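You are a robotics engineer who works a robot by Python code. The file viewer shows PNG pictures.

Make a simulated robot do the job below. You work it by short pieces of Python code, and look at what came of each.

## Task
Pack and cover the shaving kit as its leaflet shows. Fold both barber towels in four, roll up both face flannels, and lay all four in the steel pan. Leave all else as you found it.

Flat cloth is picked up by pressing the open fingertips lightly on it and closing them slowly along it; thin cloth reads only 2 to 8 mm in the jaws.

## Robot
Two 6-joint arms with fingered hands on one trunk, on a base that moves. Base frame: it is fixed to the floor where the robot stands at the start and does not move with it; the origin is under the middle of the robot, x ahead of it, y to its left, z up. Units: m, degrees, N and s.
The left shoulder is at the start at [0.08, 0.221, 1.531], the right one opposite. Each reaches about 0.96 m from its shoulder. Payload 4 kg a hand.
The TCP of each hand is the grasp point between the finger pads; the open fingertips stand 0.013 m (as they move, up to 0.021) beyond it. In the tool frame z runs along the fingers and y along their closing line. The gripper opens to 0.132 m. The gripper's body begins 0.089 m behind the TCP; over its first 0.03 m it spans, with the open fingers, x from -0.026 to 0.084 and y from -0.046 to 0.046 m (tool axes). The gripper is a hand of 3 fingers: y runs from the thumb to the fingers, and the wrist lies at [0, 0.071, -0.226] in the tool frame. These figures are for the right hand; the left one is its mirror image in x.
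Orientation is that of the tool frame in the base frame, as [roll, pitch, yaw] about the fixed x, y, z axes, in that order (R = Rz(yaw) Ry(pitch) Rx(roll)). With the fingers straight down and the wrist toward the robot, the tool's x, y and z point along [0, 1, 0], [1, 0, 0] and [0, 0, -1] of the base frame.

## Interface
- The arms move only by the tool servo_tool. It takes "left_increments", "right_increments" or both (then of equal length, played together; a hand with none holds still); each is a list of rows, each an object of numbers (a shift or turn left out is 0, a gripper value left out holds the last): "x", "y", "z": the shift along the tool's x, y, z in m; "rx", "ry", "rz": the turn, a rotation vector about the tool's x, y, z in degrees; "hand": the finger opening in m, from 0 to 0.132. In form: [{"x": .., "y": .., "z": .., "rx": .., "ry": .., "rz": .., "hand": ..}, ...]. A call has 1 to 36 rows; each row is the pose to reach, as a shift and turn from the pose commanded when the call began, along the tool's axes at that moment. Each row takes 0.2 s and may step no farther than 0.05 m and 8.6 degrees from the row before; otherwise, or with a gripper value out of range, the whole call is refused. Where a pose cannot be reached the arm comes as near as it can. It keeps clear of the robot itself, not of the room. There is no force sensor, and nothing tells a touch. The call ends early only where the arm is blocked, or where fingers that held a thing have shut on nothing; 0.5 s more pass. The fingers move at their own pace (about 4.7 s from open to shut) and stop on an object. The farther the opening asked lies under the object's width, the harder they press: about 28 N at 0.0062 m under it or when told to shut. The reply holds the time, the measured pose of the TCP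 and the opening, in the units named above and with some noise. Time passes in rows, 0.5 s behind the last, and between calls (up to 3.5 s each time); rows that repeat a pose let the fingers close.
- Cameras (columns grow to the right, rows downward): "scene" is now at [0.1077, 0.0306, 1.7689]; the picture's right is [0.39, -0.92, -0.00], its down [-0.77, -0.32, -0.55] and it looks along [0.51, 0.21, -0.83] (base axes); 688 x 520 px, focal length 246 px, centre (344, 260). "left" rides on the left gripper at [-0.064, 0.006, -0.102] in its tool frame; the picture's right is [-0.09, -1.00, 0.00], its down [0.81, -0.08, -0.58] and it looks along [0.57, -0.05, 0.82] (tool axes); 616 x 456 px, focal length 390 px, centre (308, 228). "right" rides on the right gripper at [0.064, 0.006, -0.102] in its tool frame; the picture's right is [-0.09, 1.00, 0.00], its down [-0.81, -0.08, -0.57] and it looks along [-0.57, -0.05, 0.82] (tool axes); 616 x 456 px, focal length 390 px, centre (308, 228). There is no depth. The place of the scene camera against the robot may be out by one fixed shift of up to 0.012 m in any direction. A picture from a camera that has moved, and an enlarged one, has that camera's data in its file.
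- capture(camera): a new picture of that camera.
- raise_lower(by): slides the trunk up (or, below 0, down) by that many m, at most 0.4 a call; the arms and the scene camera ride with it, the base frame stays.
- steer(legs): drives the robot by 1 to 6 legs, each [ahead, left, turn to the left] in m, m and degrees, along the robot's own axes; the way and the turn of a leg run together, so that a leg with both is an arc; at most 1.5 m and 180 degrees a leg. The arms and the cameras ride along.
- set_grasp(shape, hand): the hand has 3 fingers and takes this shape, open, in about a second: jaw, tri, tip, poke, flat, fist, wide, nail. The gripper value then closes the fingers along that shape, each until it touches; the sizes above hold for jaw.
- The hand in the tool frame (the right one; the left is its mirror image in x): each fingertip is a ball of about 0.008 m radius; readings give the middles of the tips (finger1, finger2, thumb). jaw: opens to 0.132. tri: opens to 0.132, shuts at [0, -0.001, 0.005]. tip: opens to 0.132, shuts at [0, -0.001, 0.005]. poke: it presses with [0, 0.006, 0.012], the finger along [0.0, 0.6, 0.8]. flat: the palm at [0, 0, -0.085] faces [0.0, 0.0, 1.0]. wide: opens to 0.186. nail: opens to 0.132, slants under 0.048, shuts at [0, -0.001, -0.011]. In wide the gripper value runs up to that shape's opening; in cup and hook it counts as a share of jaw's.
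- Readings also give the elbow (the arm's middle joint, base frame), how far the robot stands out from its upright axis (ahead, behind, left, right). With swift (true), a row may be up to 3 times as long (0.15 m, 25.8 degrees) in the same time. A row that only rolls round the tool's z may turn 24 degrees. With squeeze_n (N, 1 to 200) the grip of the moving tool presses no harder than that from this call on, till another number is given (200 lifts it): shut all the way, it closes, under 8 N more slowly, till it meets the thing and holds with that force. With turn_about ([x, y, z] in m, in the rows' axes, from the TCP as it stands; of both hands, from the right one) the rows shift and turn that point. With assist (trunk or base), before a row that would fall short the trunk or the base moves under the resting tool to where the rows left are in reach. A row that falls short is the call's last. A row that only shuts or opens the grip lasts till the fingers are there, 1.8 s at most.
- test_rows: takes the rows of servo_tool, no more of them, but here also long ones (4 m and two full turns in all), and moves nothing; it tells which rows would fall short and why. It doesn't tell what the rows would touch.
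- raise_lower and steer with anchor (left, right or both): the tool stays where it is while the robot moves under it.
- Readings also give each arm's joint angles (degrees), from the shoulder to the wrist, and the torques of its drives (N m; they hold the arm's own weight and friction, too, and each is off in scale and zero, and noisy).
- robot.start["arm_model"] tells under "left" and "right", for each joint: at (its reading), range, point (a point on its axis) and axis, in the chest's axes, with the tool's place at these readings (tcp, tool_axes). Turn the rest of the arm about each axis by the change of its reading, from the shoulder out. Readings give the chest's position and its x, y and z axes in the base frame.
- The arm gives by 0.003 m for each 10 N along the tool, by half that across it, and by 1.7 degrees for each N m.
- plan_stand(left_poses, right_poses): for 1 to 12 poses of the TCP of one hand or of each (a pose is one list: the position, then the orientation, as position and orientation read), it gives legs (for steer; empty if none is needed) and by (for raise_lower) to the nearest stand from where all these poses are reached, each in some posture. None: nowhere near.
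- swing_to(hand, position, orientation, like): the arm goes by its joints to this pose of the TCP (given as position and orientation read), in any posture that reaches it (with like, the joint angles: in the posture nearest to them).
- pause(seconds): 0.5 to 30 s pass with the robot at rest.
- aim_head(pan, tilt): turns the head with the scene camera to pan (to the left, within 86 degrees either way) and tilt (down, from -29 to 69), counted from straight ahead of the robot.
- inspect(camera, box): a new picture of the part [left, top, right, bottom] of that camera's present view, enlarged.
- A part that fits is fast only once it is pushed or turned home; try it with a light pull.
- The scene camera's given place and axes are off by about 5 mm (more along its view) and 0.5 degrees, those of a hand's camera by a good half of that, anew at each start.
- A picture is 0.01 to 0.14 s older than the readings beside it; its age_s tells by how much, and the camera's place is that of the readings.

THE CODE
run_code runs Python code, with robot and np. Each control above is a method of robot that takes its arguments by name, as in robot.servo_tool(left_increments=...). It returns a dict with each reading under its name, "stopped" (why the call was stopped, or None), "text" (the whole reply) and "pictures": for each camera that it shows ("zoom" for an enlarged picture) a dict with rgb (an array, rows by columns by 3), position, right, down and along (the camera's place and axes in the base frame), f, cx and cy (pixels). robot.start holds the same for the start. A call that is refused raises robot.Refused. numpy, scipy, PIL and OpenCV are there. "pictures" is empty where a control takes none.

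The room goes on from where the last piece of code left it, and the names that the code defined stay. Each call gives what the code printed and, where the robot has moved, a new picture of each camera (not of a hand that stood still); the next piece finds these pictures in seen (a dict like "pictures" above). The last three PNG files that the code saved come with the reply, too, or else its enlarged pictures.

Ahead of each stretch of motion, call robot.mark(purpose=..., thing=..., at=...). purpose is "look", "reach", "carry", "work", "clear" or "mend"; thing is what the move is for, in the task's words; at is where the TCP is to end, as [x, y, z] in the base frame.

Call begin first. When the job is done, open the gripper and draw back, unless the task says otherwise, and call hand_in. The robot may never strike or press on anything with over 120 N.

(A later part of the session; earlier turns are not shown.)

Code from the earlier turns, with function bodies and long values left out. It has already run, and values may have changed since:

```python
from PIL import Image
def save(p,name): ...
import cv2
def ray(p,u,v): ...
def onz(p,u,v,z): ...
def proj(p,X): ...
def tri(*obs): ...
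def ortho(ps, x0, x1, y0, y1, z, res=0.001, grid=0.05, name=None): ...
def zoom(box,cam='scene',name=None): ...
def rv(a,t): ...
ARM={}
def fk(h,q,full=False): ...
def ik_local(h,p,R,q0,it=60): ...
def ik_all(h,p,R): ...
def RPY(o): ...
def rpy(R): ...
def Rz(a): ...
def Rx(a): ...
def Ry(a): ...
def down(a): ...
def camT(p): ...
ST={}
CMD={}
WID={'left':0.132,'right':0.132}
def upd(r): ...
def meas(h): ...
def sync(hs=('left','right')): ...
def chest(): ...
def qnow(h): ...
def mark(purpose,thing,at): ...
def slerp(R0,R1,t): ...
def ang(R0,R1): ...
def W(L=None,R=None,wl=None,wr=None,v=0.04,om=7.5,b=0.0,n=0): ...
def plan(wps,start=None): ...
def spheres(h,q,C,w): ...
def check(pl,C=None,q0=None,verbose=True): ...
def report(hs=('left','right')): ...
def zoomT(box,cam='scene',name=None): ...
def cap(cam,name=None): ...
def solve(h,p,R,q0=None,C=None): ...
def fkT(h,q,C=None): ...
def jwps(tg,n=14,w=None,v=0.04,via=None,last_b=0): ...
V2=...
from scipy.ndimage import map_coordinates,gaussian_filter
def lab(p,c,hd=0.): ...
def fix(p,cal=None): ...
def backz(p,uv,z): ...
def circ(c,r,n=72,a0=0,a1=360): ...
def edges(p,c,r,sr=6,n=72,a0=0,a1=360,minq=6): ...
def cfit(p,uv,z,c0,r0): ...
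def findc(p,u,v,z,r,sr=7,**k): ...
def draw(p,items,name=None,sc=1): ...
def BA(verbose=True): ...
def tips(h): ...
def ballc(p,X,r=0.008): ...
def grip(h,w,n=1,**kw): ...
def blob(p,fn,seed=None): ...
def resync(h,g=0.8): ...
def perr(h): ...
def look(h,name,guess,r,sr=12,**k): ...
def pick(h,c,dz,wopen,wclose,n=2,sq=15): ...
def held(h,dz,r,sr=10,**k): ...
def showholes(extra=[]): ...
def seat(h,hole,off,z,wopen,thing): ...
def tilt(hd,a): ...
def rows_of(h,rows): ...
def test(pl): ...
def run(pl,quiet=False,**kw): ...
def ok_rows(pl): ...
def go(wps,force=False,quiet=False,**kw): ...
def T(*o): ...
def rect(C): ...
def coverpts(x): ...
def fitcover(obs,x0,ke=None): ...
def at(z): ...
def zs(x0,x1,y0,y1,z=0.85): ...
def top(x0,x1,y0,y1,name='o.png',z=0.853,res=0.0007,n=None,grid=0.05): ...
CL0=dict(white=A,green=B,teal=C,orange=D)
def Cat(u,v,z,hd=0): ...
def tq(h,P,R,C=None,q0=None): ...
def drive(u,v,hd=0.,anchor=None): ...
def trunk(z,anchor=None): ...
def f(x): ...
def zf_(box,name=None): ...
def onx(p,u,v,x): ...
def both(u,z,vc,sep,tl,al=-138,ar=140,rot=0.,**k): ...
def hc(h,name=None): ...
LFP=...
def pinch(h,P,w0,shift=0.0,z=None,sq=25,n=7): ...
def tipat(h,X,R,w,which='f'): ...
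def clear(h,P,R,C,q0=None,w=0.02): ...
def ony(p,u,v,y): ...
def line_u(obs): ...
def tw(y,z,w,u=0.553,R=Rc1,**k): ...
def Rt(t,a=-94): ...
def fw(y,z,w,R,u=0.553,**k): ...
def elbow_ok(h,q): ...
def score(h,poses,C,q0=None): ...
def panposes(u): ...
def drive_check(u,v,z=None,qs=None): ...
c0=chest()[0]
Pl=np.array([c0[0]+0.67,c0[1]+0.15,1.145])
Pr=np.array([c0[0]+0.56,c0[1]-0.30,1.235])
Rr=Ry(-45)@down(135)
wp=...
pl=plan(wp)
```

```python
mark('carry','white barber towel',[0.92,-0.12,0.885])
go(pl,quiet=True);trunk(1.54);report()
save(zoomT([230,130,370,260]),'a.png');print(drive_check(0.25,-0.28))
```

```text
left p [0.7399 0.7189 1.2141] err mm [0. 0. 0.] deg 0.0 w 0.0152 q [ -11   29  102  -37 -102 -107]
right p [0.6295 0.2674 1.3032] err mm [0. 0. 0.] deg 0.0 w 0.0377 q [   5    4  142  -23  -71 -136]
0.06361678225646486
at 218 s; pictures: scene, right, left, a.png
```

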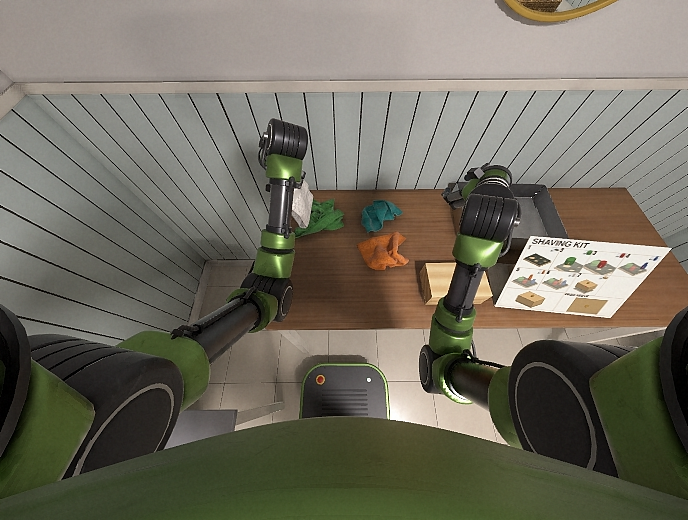

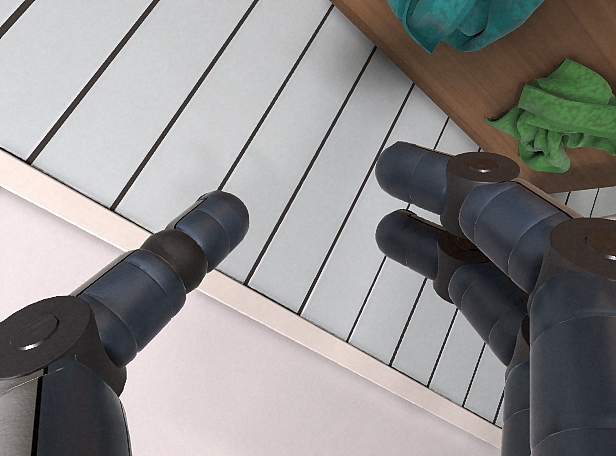

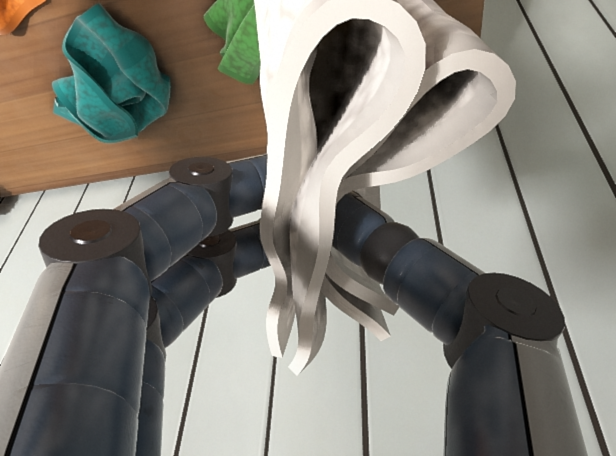

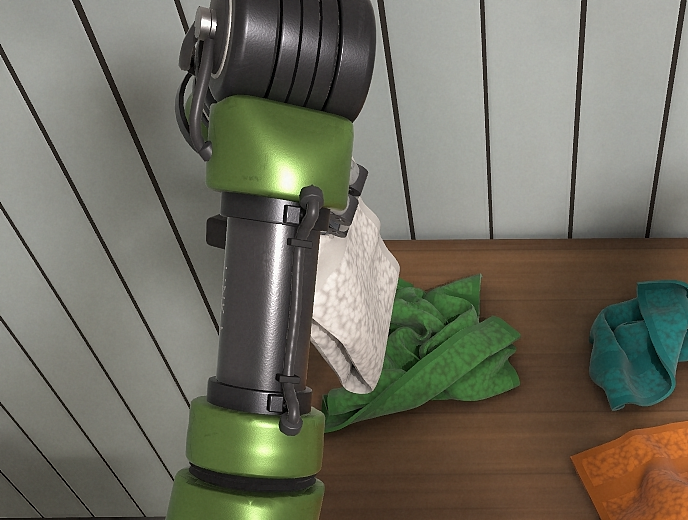

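```python
Z=zf_([230,130,370,260])
for z in (0.99,1.01,1.03): print(z,onz(Z,365,392,z),onz(Z,400,268,z+0.02))
PR=hc('right')
```

```text
0.99 [0.7242 0.7118 0.99  ] [0.8614 0.6824 1.01  ]
1.01 [0.7102 0.7081 1.01  ] [0.8434 0.6794 1.03  ]
1.03 [0.6961 0.7043 1.03  ] [0.8254 0.6763 1.05  ]
at 220 s; pictures: 328_zoom.png
```

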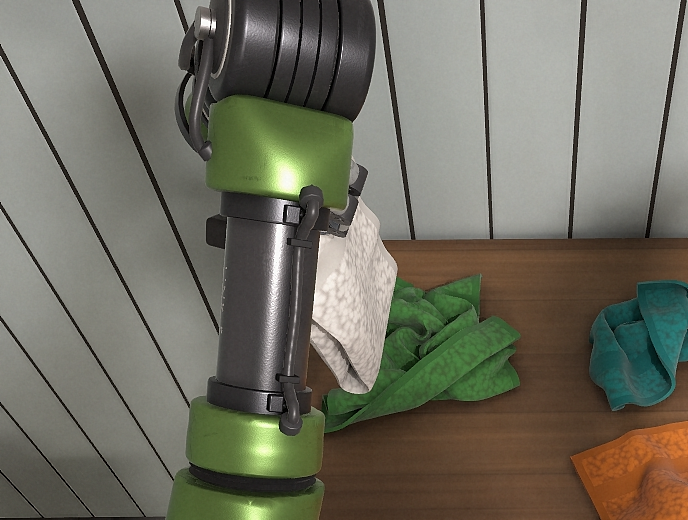

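```python
drive(0.245,-0.28);report()
Z=zf_([240,160,400,290],'a.png')
PAN=np.array([[1.006,0.043,0.94],[0.985,-0.352,0.94],[0.697,-0.335,0.94],[0.712,0.061,0.94]])
draw(Z,[(proj(Z,np.vstack([np.linspace(PAN[i],PAN[(i+1)%4],30) for i in range(4)])),(255,0,0))],'a.png')
```

```text
chest [ 0.2468 -0.268   1.5398] heading -0.2
left p [ 0.9142 -0.1096  1.2143] err mm [0. 0. 0.] deg 0.0 w 0.0152 q [ -11   29  102  -37 -102 -107]
right p [ 0.8071 -0.5619  1.3033] err mm [0. 0. 0.] deg 0.0 w 0.0377 q [   5    4  142  -23  -71 -136]
at 224 s; pictures: scene, right, left, a.png
```

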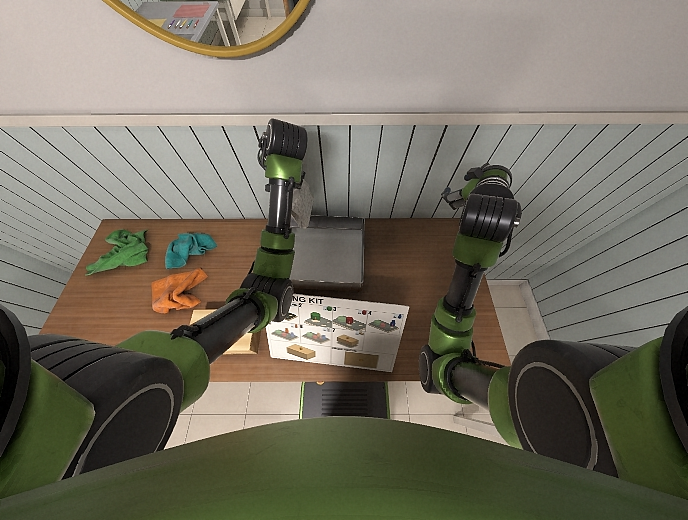

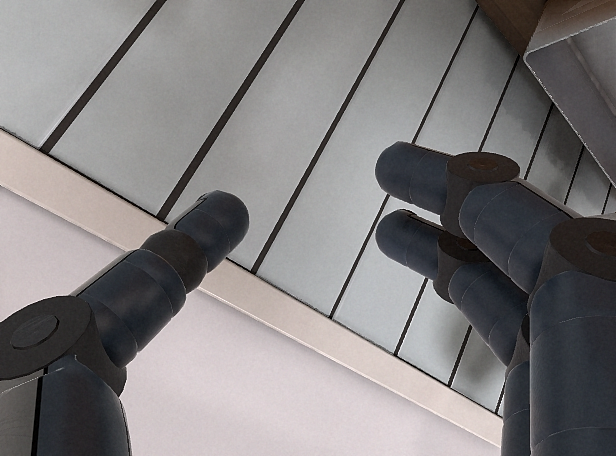

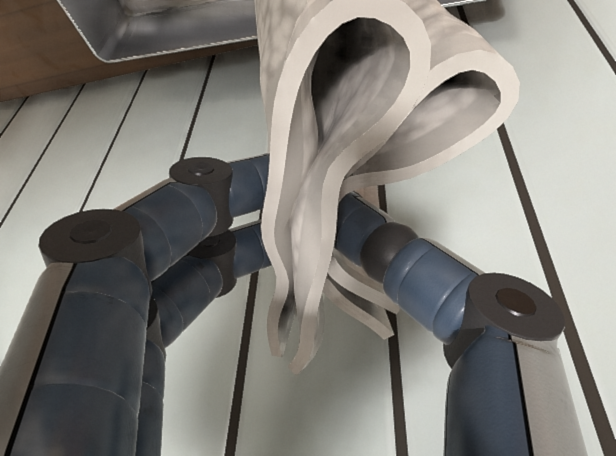

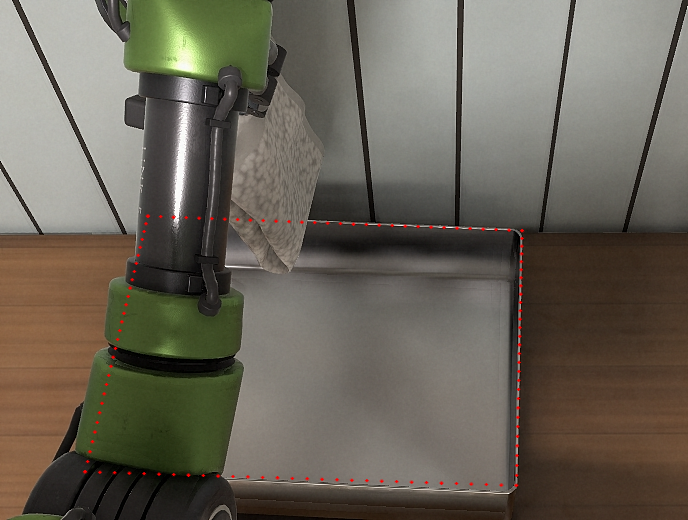

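```python
trunk(1.505)
wp=[W(L=([0.885,-0.27,1.155],Ry(-12)@Rt(6,-104)),v=0.022,b=0.03),W(L=([0.897,-0.30,1.08],Ry(-4)@Rt(10,-97)),v=0.016,b=0.015),
    W(L=([0.908,-0.21,0.975],Rt(20,-94)),v=0.018,b=0.03),W(L=([0.917,-0.135,0.90],Rt(32,-93)),v=0.016,b=0.012),W(L=([0.918,-0.118,0.882],Rt(36,-93)),v=0.01)]
go(wp)
top(0.66,1.04,-0.38,0.1,z=0.865)
```

```text
left rows 30 ikerr 0.0001@29 qmin [ -28   30   18  -43 -113 -106] qmax [  0  48 100  -4 -66 -79] dq 9.0 leaf 0.037 tab 0.079
arm-arm 0.163
left p [ 0.9187 -0.1184  0.8818] err mm [ 0.7 -0.4 -0.2] deg 0.3 w 0.015 q [  0  44  26  -4 -69 -91]
at 236 s; pictures: scene, right, left, o.png
```

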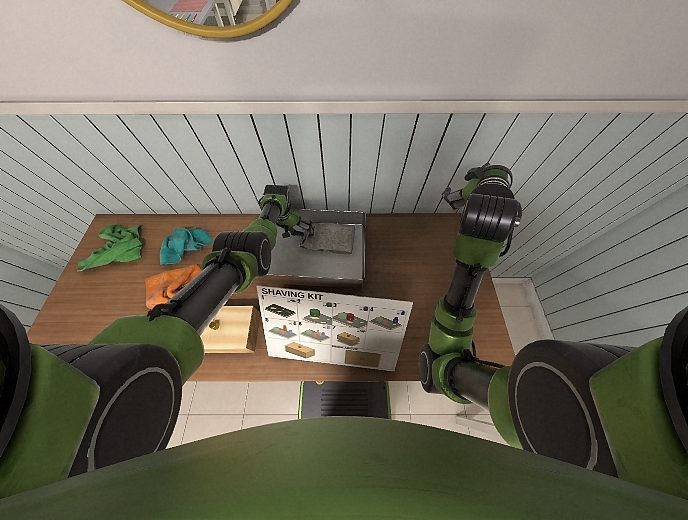

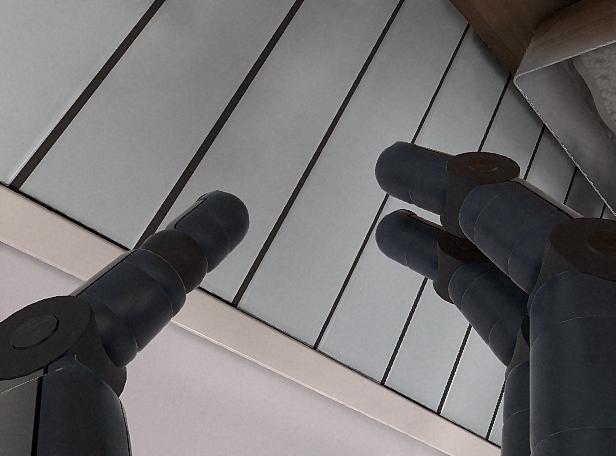

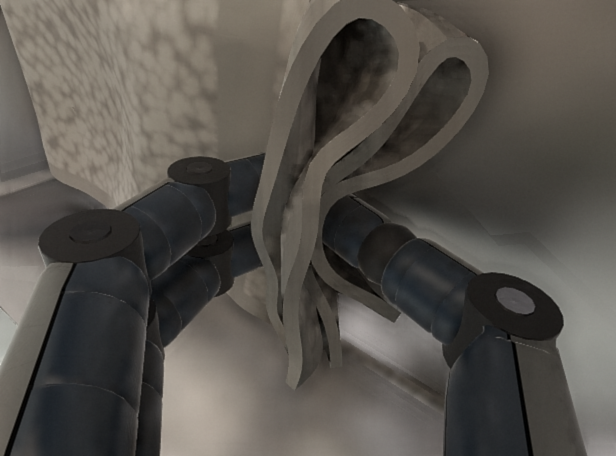

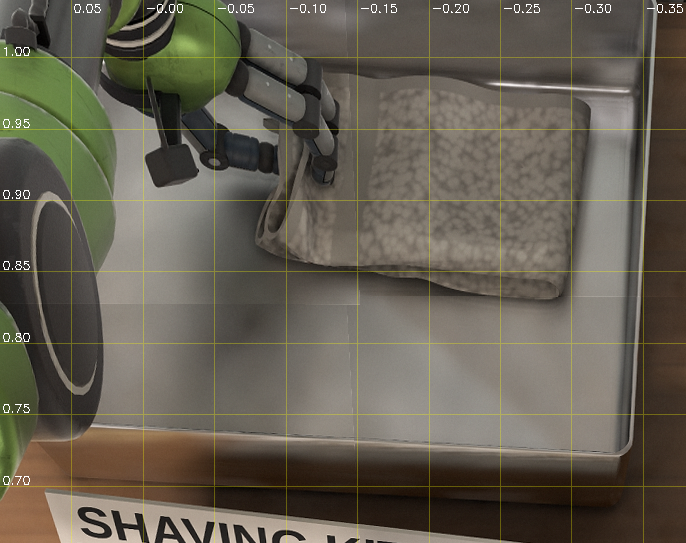

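```python
resync('left');R_=CMD['left'][1];th=tips('left')[2];print(th)
mark('clear','white barber towel',[0.86,-0.05,1.10])
go([W(L=tipat('left',th+[0,0.002,-0.004],R_,0.036,'t'),wl=0.036,n=5,b=0.003),W(L=tipat('left',th+[0.002,0.05,-0.005],R_,0.045,'t'),wl=0.045,v=0.012,b=0.008),
    W(L=([0.915,-0.075,0.96],Rt(30,-95)),v=0.02,b=0.03),W(L=([0.90,0.0,1.13],Ry(-15)@Rt(5,-115)),v=0.03)])
top(0.66,1.04,-0.38,0.1,z=0.865)
```

```text
[ 0.9188 -0.1092  0.8742]
left rows 19 ikerr 0.0002@9 qmin [   0   25   21  -31  -95 -121] qmax [  4  46 100  -4 -67 -91] dq 10.0 leaf 0.036 tab 0.080
arm-arm 0.315
left p [ 0.9009 -0.001   1.1302] err mm [ 0.9 -1.   0.2] deg 0.1 w 0.0437 q [   0   25  100  -32  -93 -121]
at 241 s; pictures: scene, left, o.png
```

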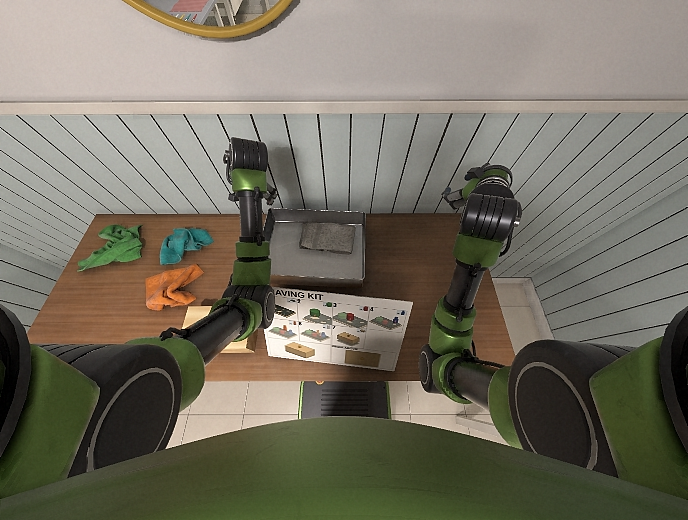

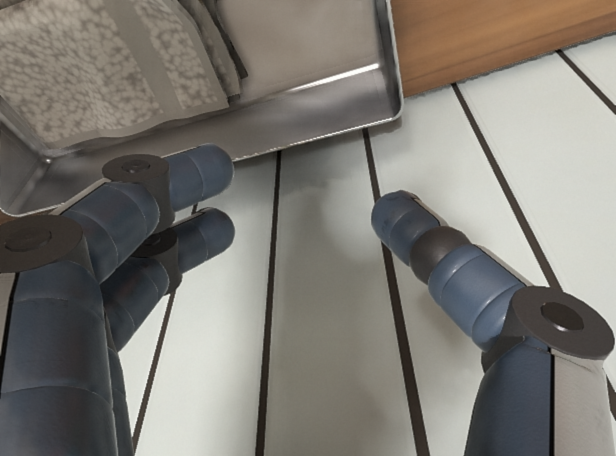

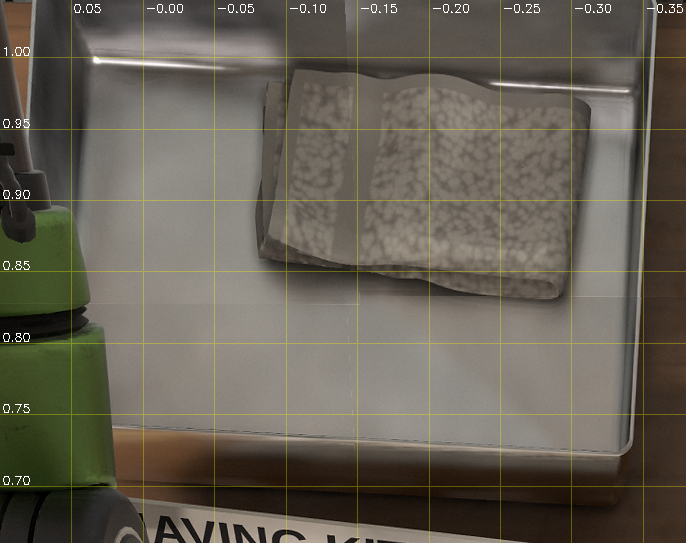

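```python
G1=zs(0.75,1.0,0.55,0.80)
Image.fromarray(cv2.resize(np.asarray(G1['rgb']).astype(np.uint8),None,fx=2,fy=2,interpolation=cv2.INTER_CUBIC)).save('a.png')
g=np.asarray(CL0['green']['rgb']).astype(float)[60:500,130:670];g=(255*(g/255)**0.75).astype(np.uint8)
Image.fromarray(cv2.resize(g,None,fx=2.4,fy=2.4,interpolation=cv2.INTER_CUBIC)).save('b.png')
```

```text
at 241 s; pictures: a.png, b.png
```

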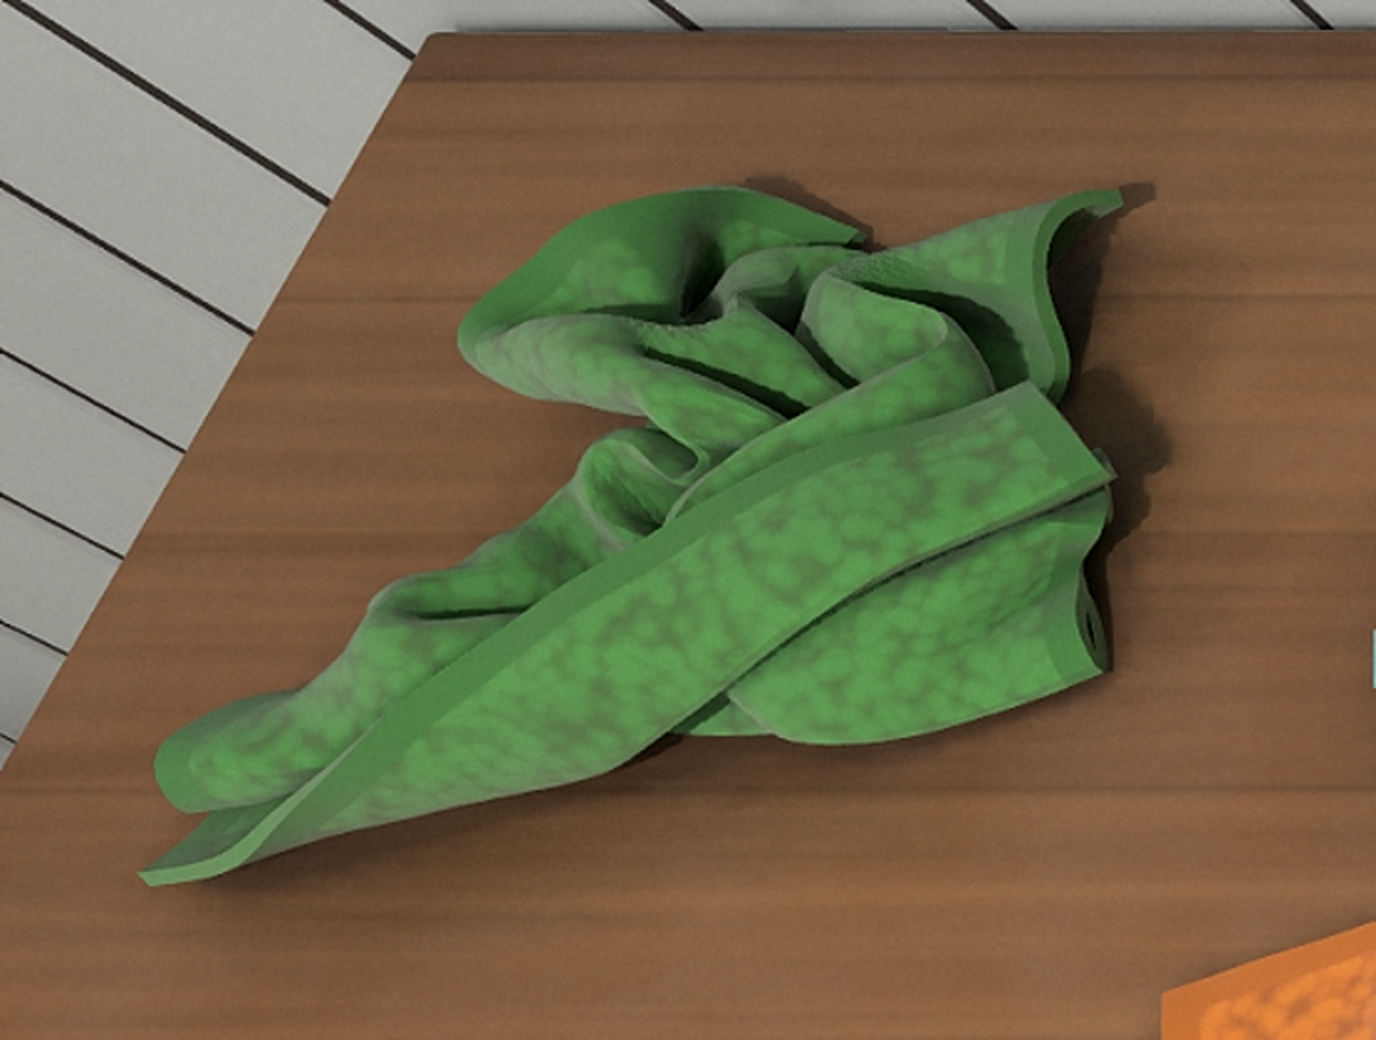

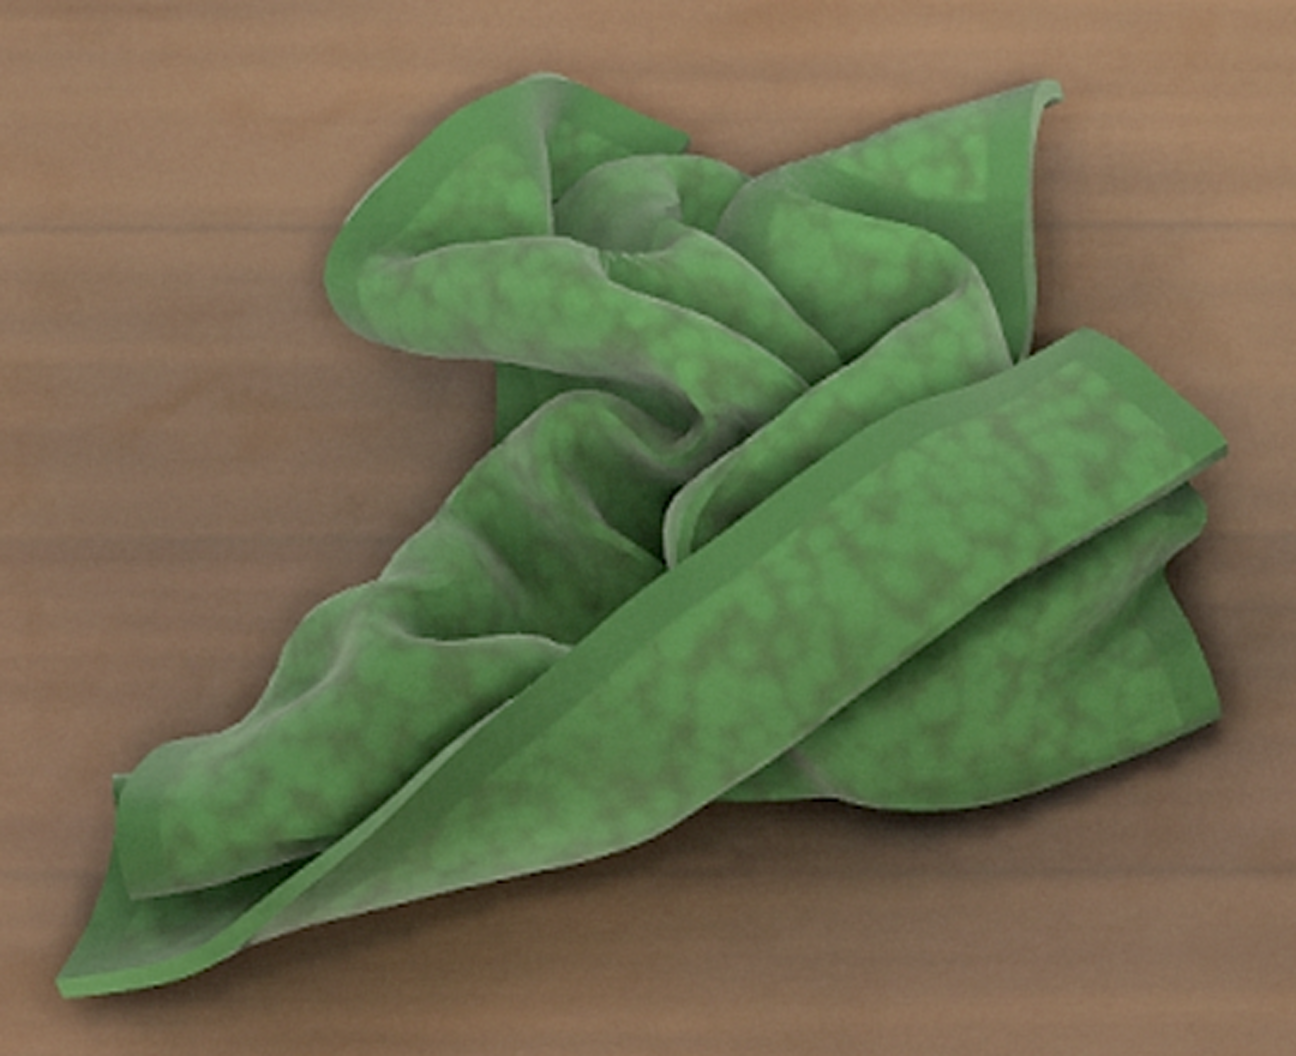

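```python
G0=CL0['green']
def b2(u,v): return (130+u/2.4,60+v/2.4)
for k,a,b in [('E',(1087,328),(1030,382)),('Efold',(1226,448),(1115,476)),('B',(1060,96),(1123,200)),('A',(60,985),(145,878)),('C',(688,140),(866,236)),('D',(1220,716),(1110,670)),('Bterry',(985,202),(1005,285)),('Bterry2',(982,115),(1010,228)),('bump',(955,255),(945,320)),('Eterry',(1078,365),(1015,405)),('hem',(1022,350),(1060,395))]:
    print(k,tri((G0,*b2(*a)),(G1,b[0]/2,b[1]/2)))
for C in (Cat(0.22,0.53,1.47),Cat(0.22,0.53,1.43),Cat(0.24,0.53,1.45)):
    print(tq('left',[0.885,0.59,0.88],down(-178),C),tq('right',[0.965,0.615,0.868],down(170),C),tq('right',[0.965,0.615,0.868],tilt(20,12)@down(150),C))
```

```text
E (array([0.9036, 0.5914, 0.8822]), [0.0003, 0.0003])
Efold (array([0.8766, 0.5614, 0.8771]), [0.0007, 0.0007])
B (array([0.9774, 0.6063, 0.8644]), [0.0001, 0.0001])
A (array([0.7621, 0.7865, 0.8612]), [0.0003, 0.0003])
C (array([0.9743, 0.6895, 0.8523]), [0.0006, 0.0006])
D (array([0.8286, 0.5629, 0.8518]), [0.0001, 0.0001])
Bterry (array([0.9399, 0.6169, 0.8765]), [0.0003, 0.0003])
Bterry2 (array([0.9568, 0.6179, 0.8824]), [0.0015, 0.0015])
bump (array([0.9215, 0.62  , 0.8847]), [0.0006, 0.0006])
Eterry (array([0.8956, 0.5927, 0.8817]), [0.0004, 0.0004])
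hem (array([0.919 , 0.6116, 0.8518]), [0.0004, 0.0004])
([-18, 27, 62, -16, -51, -155], 0.0) ([-28, 60, 2, -35, -33, -120], 0.062) ([-30, 58, 2, -56, -39, -80], 0.044)
([-17, 26, 69, -15, -58, -157], 0.0) ([-28, 62, 2, -36, -36, -120], 0.041) ([-30, 61, 2, -55, -42, -82], 0.022)
([-18, 23, 71, -15, -57, -156], 0.0) ([-29, 60, 2, -38, -35, -116], 0.034) ([-31, 58, 2, -58, -42, -78], 0.017)
at 241 s; pictures: none, as the robot has not moved
```

```python
print(drive_check(0.2,0.52))
mark('reach','green barber towel',[0.80,0.75,0.90])
drive(0.2,0.52);report()
G2=zs(0.75,1.0,0.55,0.80);save(G2,'a.png')
```

```text
0.04086087776464033
chest [0.2085 0.5184 1.5046] heading -1.1
left p [0.868  0.7718 1.1307] err mm [0. 0. 0.] deg 0.0 w 0.0437 q [   0   25  100  -32  -94 -121]
right p [0.7646 0.2144 1.2687] err mm [0. 0. 0.] deg 0.0 w 0.0377 q [   5    4  142  -23  -71 -136]
at 245 s; pictures: scene, right, left, a.png
```

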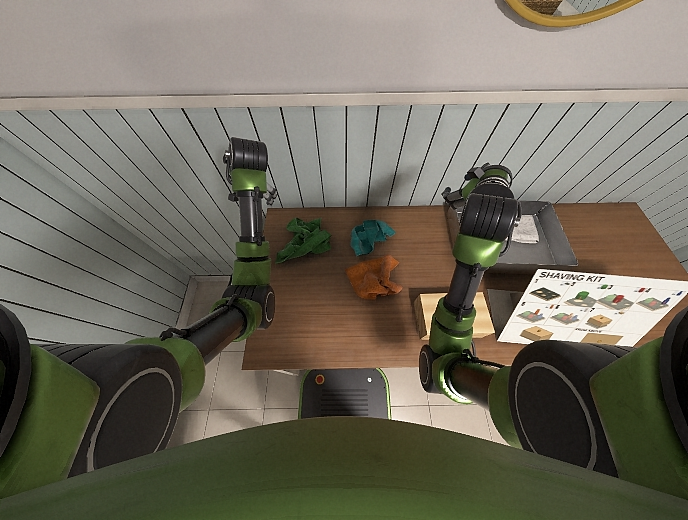

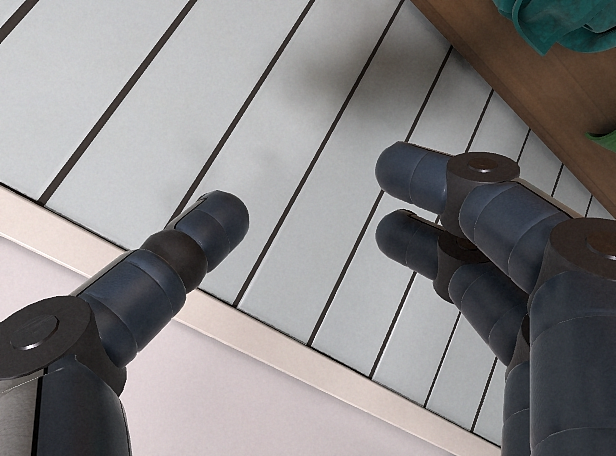

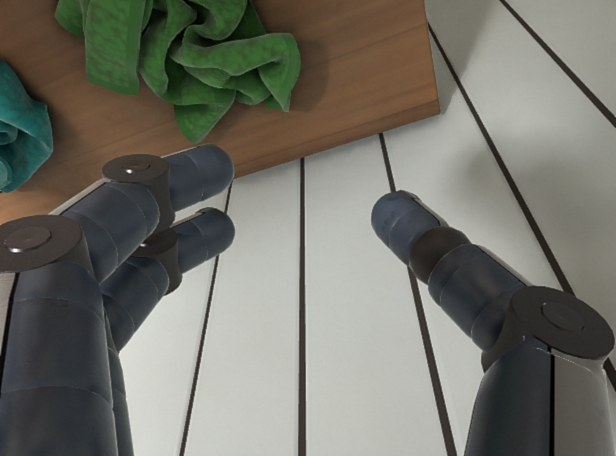

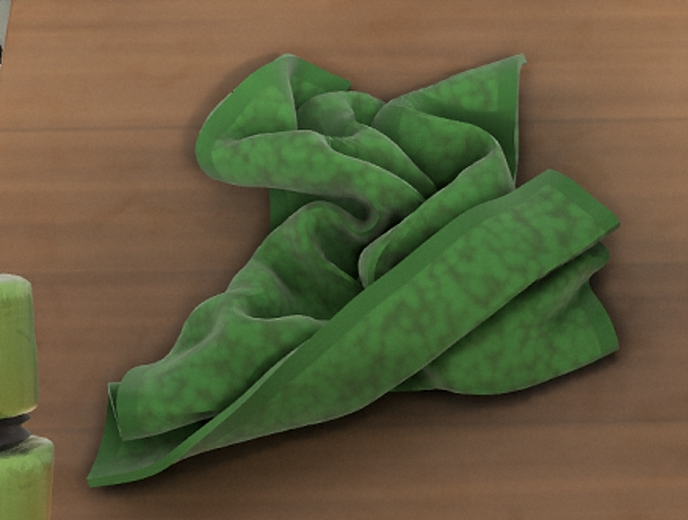

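```python
from scipy.ndimage import uniform_filter,median_filter
def hmap(views,x0,x1,y0,y1,res=0.001,zr=(0.848,0.905),win=11):
    zs_=np.arange(zr[0],zr[1],0.001);cost=[];ims=[]
    for z in zs_:
        I=[]
        for p in views:
            o=ortho([p],x0,x1,y0,y1,z,res=res,grid=0);g=gaussian_filter(o.astype(float).sum(2),0.7);g=np.log(g+20)
            g=g-gaussian_filter(g,5);I.append(g)
            if p is views[0]: ims.append(o)
        c=0
        for j in range(1,len(I)):
            a,b=I[0],I[j];c=c+uniform_filter(a*b,win)/np.sqrt(uniform_filter(a*a,win)*uniform_filter(b*b,win)+1e-9)
        cost.append(gaussian_filter(c/(len(I)-1),2))
    cost=np.array(cost);k=median_filter(cost.argmax(0),5);H=zs_[k];ims=np.array(ims)
    return H,np.take_along_axis(ims,k[None,...,None],0)[0],cost.max(0)
def showh(H,im,Q,x0,x1,y0,y1,name='a.png',sc=3,res=0.001):
    hh=cv2.applyColorMap(np.clip((H-0.85)/0.05*255,0,255).astype(np.uint8),cv2.COLORMAP_TURBO)[...,::-1].copy();hh[Q<0.35]=0
    im=(255*(im/255.)**0.75).astype(np.uint8);out=[]
    for a in(im,hh):
        a=cv2.resize(a,None,fx=sc,fy=sc,interpolation=cv2.INTER_CUBIC)
        for x in np.arange(np.ceil(x0/.025)*.025,x1,.025):
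            r_=int((x1-x)/res*sc);a[r_,::3]=255;cv2.putText(a,'%.3f'%x,(2,r_-2),0,0.4,(255,255,255),1)
        for y in np.arange(np.ceil(y0/.025)*.025,y1,.025):
            c=int((y1-y)/res*sc);a[::3,min(c,a.shape[1]-1)]=255;cv2.putText(a,'%.3f'%y,(c+2,12),0,0.4,(255,255,255),1)
        out.append(a)
    Image.fromarray(np.hstack(out)).save(name)
bx=(0.745,1.005,0.55,0.805)
H,im,Q=hmap([G2,G0,G1,fix(V2['cloth'])],*bx);showh(H,im,Q,*bx)
```

```text
at 245 s; pictures: a.png
```

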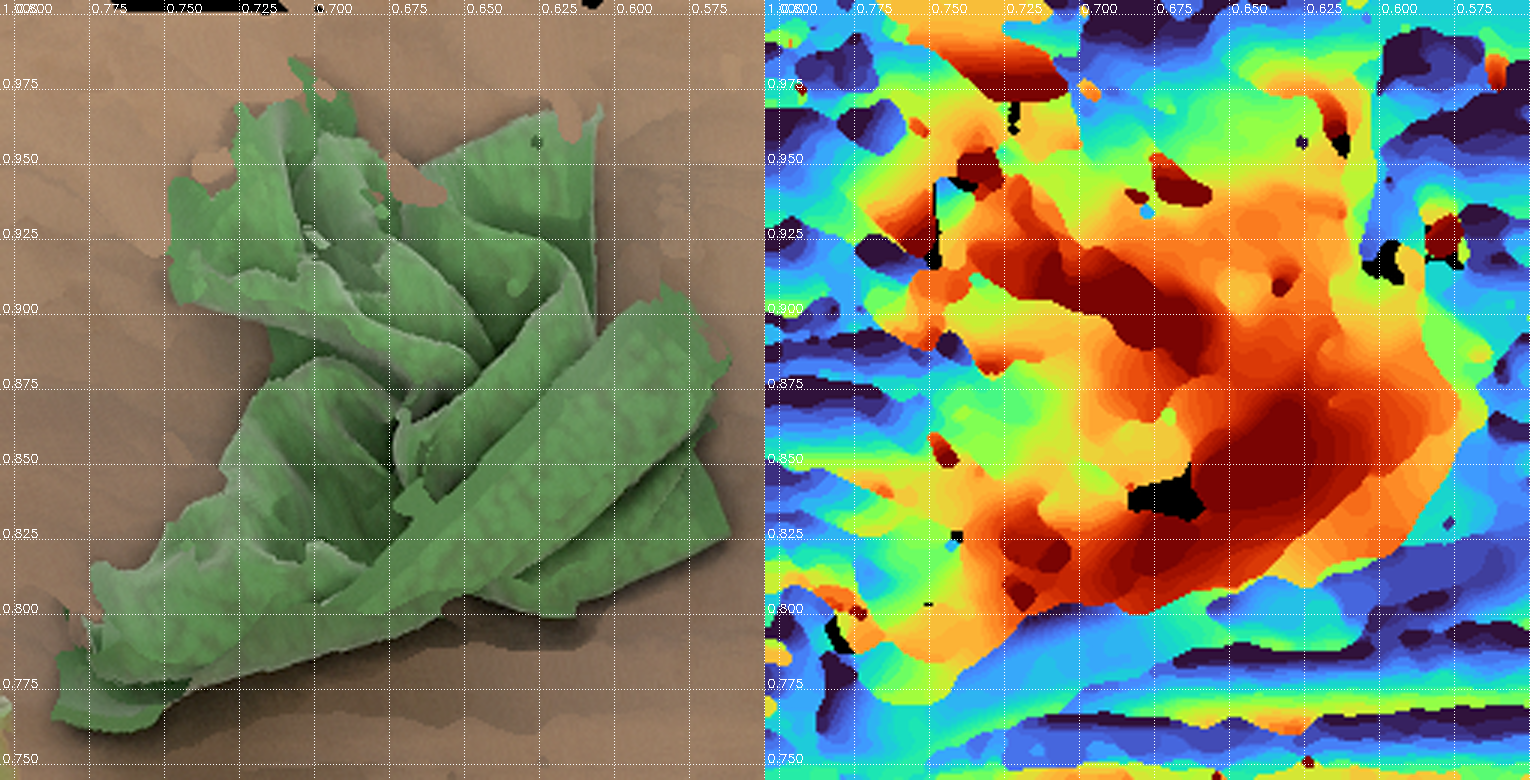

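```python
trunk(1.42)
RA=tilt(22,8)@down(-157)
mark('reach','green barber towel',[0.762,0.772,0.868])
go([W(L=([0.78,0.775,0.96],RA),R=([0.83,0.36,1.08],tilt(25,30)@down(150)),wl=0.034,wr=0.036,v=0.025,b=0.02),W(L=[0.758,0.772,0.905],v=0.02)])
PL=hc('left','a.png')
```

```text
left rows 11 ikerr 0.0000@6 qmin [   0    0  101  -30  -91 -157] qmax [   1   23  111  -18  -65 -126] dq 5.0 leaf 0.700 tab 0.123
right rows 11 ikerr 0.0000@8 qmin [  -9    5  119  -23  -72 -137] qmax [   3   11  139  -18  -71 -136] dq 3.0 leaf 0.222 tab 0.134
arm-arm 0.287
left p [0.7572 0.7728 0.9036] err mm [-0.8  0.8 -1.4] deg 0.2 w 0.0355 q [   0    0  109  -19  -64 -155]
right p [0.8303 0.36   1.0795] err mm [ 0.3  0.  -0.5] deg 0.4 w 0.036 q [  -9   11  120  -18  -72 -136]
at 250 s; pictures: scene, right, left, a.png
```

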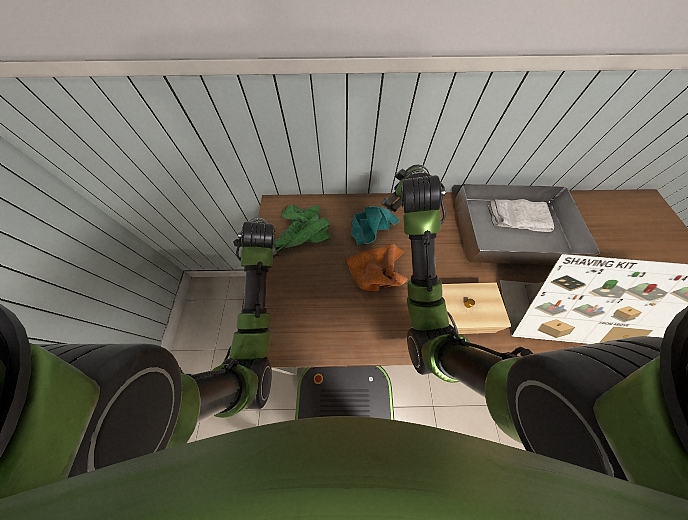

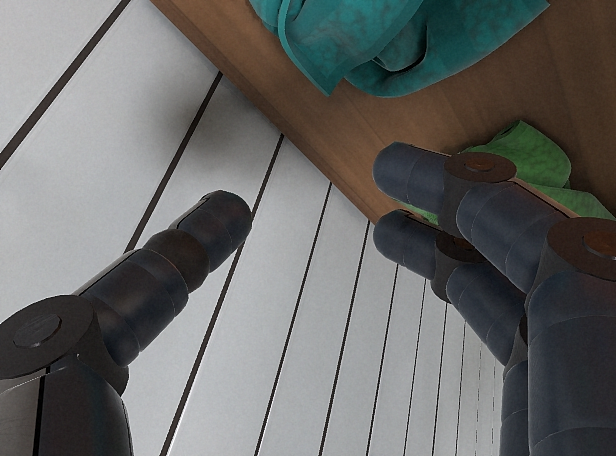

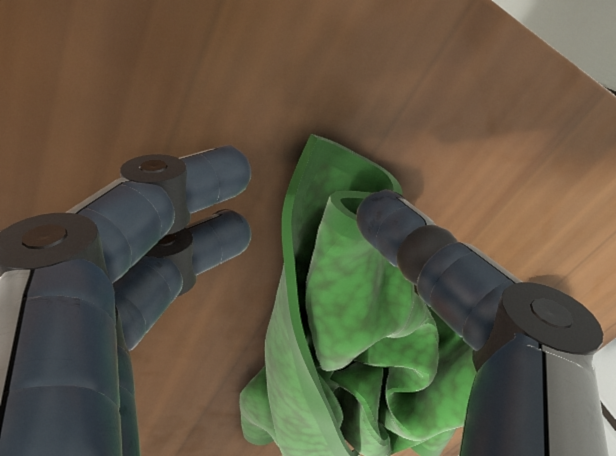

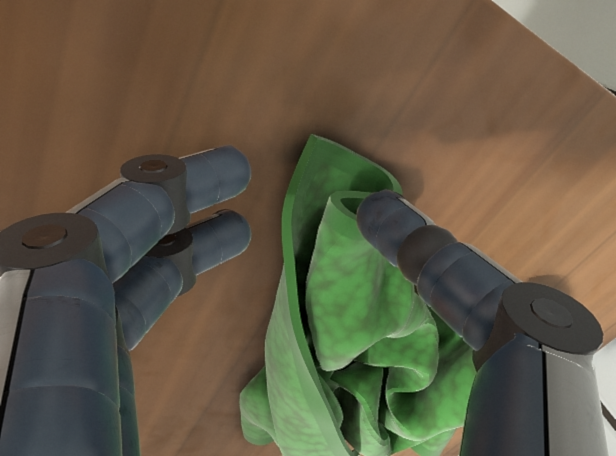

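```python
print(tri((PL,312,134),(G2,88,482)),tri((PL,400,186),(G2,108,384)),tri((PL,329,198),(G2,122,438)))
for u,v in[(295,170),(286,210),(288,270)]:
    o,d=ray(PL,u,v);P=np.array([o+d*(z-o[2])/d[2] for z in np.arange(0.86,0.895,0.005)]);print(P[:,:].round(3).tolist());print(proj(G2,P).round().tolist())
print(tips('left'))
```

```text
(array([0.7608, 0.7863, 0.8626]), [0.0006, 0.0006]) (array([0.8076, 0.7823, 0.8636]), [0.0008, 0.0008]) (array([0.7749, 0.77  , 0.8761]), [0.0002, 0.0002])
[[0.762, 0.769, 0.86], [0.76, 0.771, 0.865], [0.759, 0.773, 0.87], [0.757, 0.775, 0.875], [0.755, 0.777, 0.88], [0.754, 0.779, 0.885], [0.752, 0.781, 0.89], [0.75, 0.783, 0.895]]
[[131.0, 483.0], [123.0, 481.0], [114.0, 479.0], [106.0, 478.0], [98.0, 476.0], [90.0, 474.0], [81.0, 472.0], [73.0, 470.0]]
[[0.768, 0.75, 0.86], [0.766, 0.752, 0.865], [0.764, 0.755, 0.87], [0.762, 0.758, 0.875], [0.76, 0.761, 0.88], [0.758, 0.763, 0.885], [0.756, 0.766, 0.89], [0.754, 0.769, 0.895]]
[[177.0, 471.0], [168.0, 469.0], [158.0, 468.0], [149.0, 467.0], [139.0, 465.0], [129.0, 464.0], [119.0, 462.0], [109.0, 461.0]]
[[0.784, 0.718, 0.86], [0.782, 0.722, 0.865], [0.779, 0.726, 0.87], [0.777, 0.73, 0.875], [0.774, 0.733, 0.88], [0.772, 0.737, 0.885], [0.77, 0.741, 0.89], [0.767, 0.745, 0.895]]
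[[254.0, 435.0], [243.0, 434.0], [231.0, 434.0], [219.0, 434.0], [207.0, 433.0], [195.0, 433.0], [183.0, 433.0], [171.0, 433.0]]
[[0.7303 0.7745 0.8954]
 [0.74   0.7515 0.8949]
 [0.7818 0.783  0.9031]]
at 250 s; pictures: none, as the robot has not moved
```

```python
resync('left')
X=np.array([0.769,0.777,0.866])
go([W(L=(tipat('left',X+[0,0,0.025],RA,0.032,'t'),RA),wl=0.032,v=0.012),W(L=tipat('left',X,RA,0.032,'t'),v=0.007)],quiet=True);report(['left']);hc('left','a.png')
go([W(L=tipat('left',X+[-0.003,-0.001,-0.001],RA,0.002,'t'),wl=0.004,n=6),W(wl=0.0,n=2)],squeeze_n=25,quiet=True);report(['left'])
```

```text
left p [0.7465 0.7677 0.8675] err mm [-0.1  0.2  0.9] deg 0.2 w 0.0312 q [   0   -3  106  -21  -59 -152]
left p [0.7579 0.7722 0.8679] err mm [ 0.6 -0.2  0.2] deg 0.2 w 0.0008 q [   0   -1  104  -20  -59 -152]
at 254 s; pictures: scene, left, a.png
```

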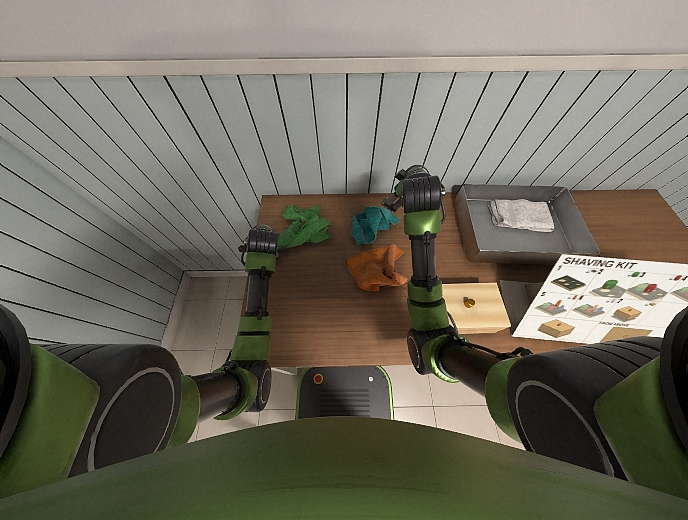

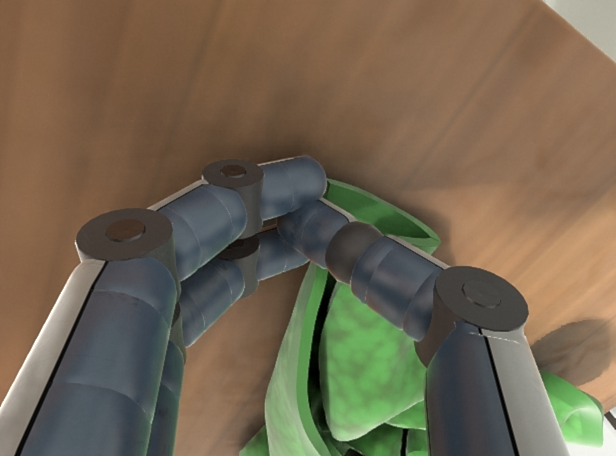

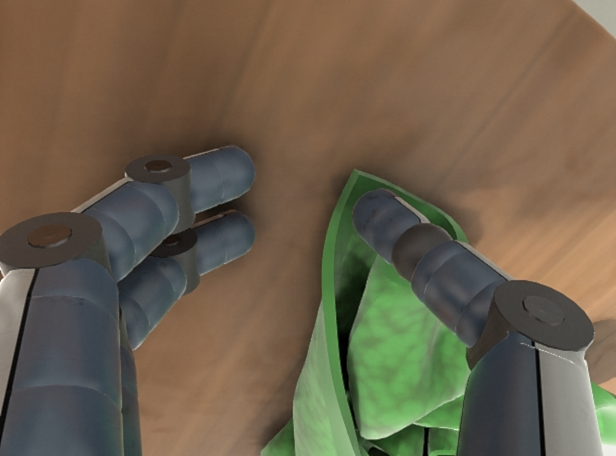

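```python
z=zoom([230,140,400,300],'left');g=np.asarray(z['rgb']).astype(float);Image.fromarray((255*(g/255)**0.7).astype(np.uint8)).save('a.png');print(ST['left_fingertips'])
```

```text
[[-0.0118, 0.0023, 0.0026], [0.0117, 0.0027, 0.0023], [-0.0002, 0.0006, -0.001]]
at 254 s; pictures: a.png
```

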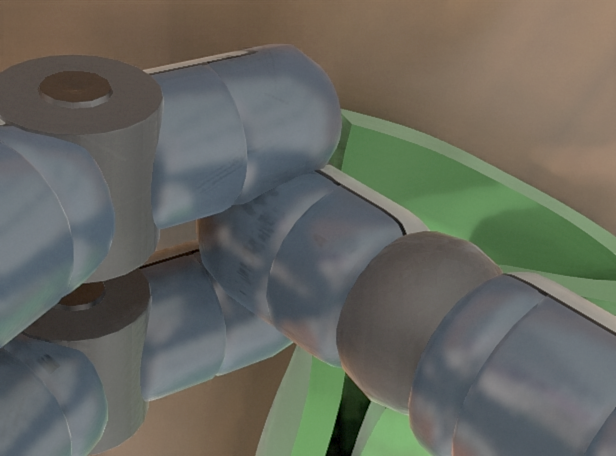

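```python
mark('mend','green barber towel',[0.765,0.772,0.866])
RA=tilt(22,3)@down(-157)
go([W(L=([0.762,0.773,0.888],RA),wl=0.032,n=6)],quiet=True)
PL=hc('left','a.png');G3=zs(0.72,0.86,0.68,0.83);save(G3,'b.png');print(tips('left'))
```

```text
[[0.7359 0.7746 0.8812]
 [0.7448 0.7519 0.8817]
 [0.7855 0.7829 0.8836]]
at 256 s; pictures: scene, left, a.png, b.png
```

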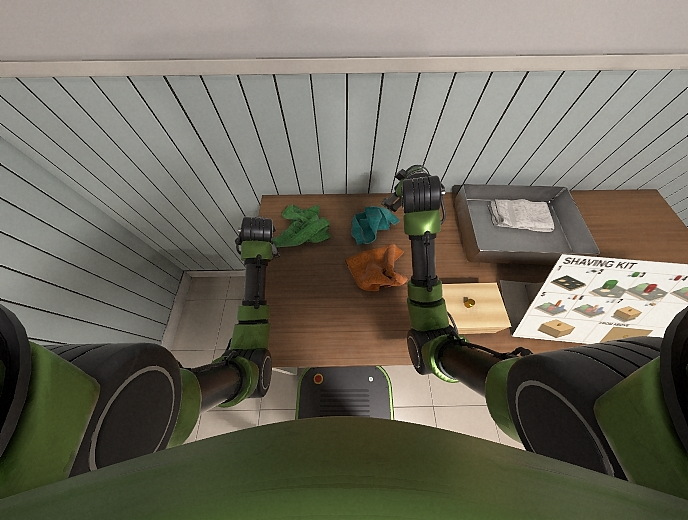

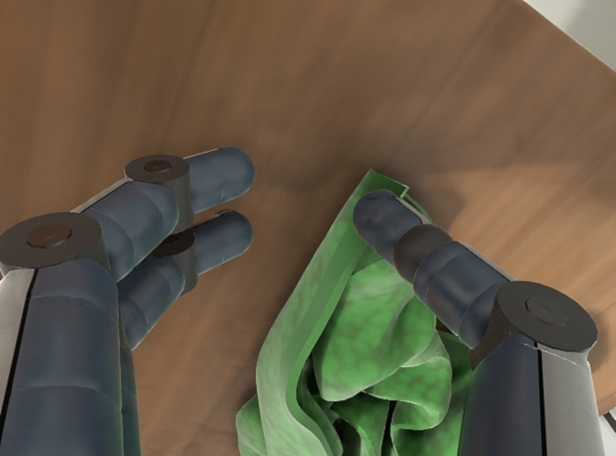

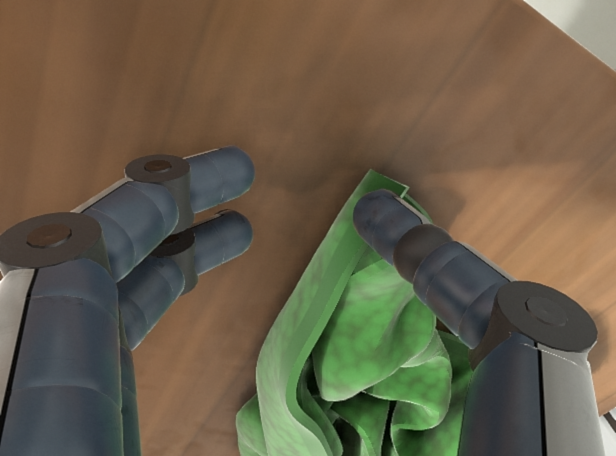

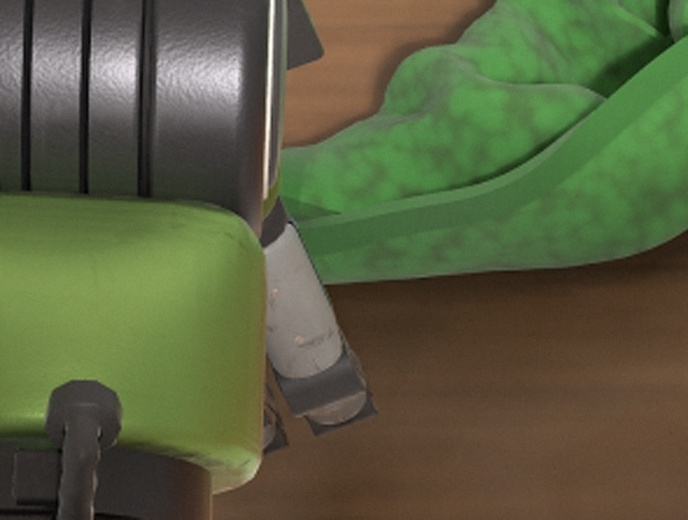

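```python
for z in (0.858,0.865,0.872): print(z,[onz(PL,u,v,z)[:2] for u,v in[(408,187),(372,170),(435,225),(355,272),(325,240)]])
print([onz(G3,u,v,z) for u,v,z in[(330,217,0.868),(330,283,0.857),(300,150,0.875)]])
z=zoom([300,130,470,290],'left');g=np.asarray(z['rgb']).astype(float);Image.fromarray((255*(g/255)**0.7).astype(np.uint8)).save('a.png')
```

```text
0.858 [array([0.8034, 0.7872]), array([0.7864, 0.787 ]), array([0.8251, 0.7775]), array([0.8083, 0.7402]), array([0.7868, 0.7501])]
0.865 [array([0.7993, 0.7896]), array([0.7832, 0.7894]), array([0.8198, 0.7803]), array([0.8039, 0.745 ]), array([0.7836, 0.7544])]
0.872 [array([0.7953, 0.7919]), array([0.78  , 0.7917]), array([0.8146, 0.7832]), array([0.7996, 0.7499]), array([0.7804, 0.7587])]
[array([0.8   , 0.7634, 0.868 ]), array([0.7861, 0.7646, 0.857 ]), array([0.8168, 0.7716, 0.875 ])]
at 256 s; pictures: a.png
```

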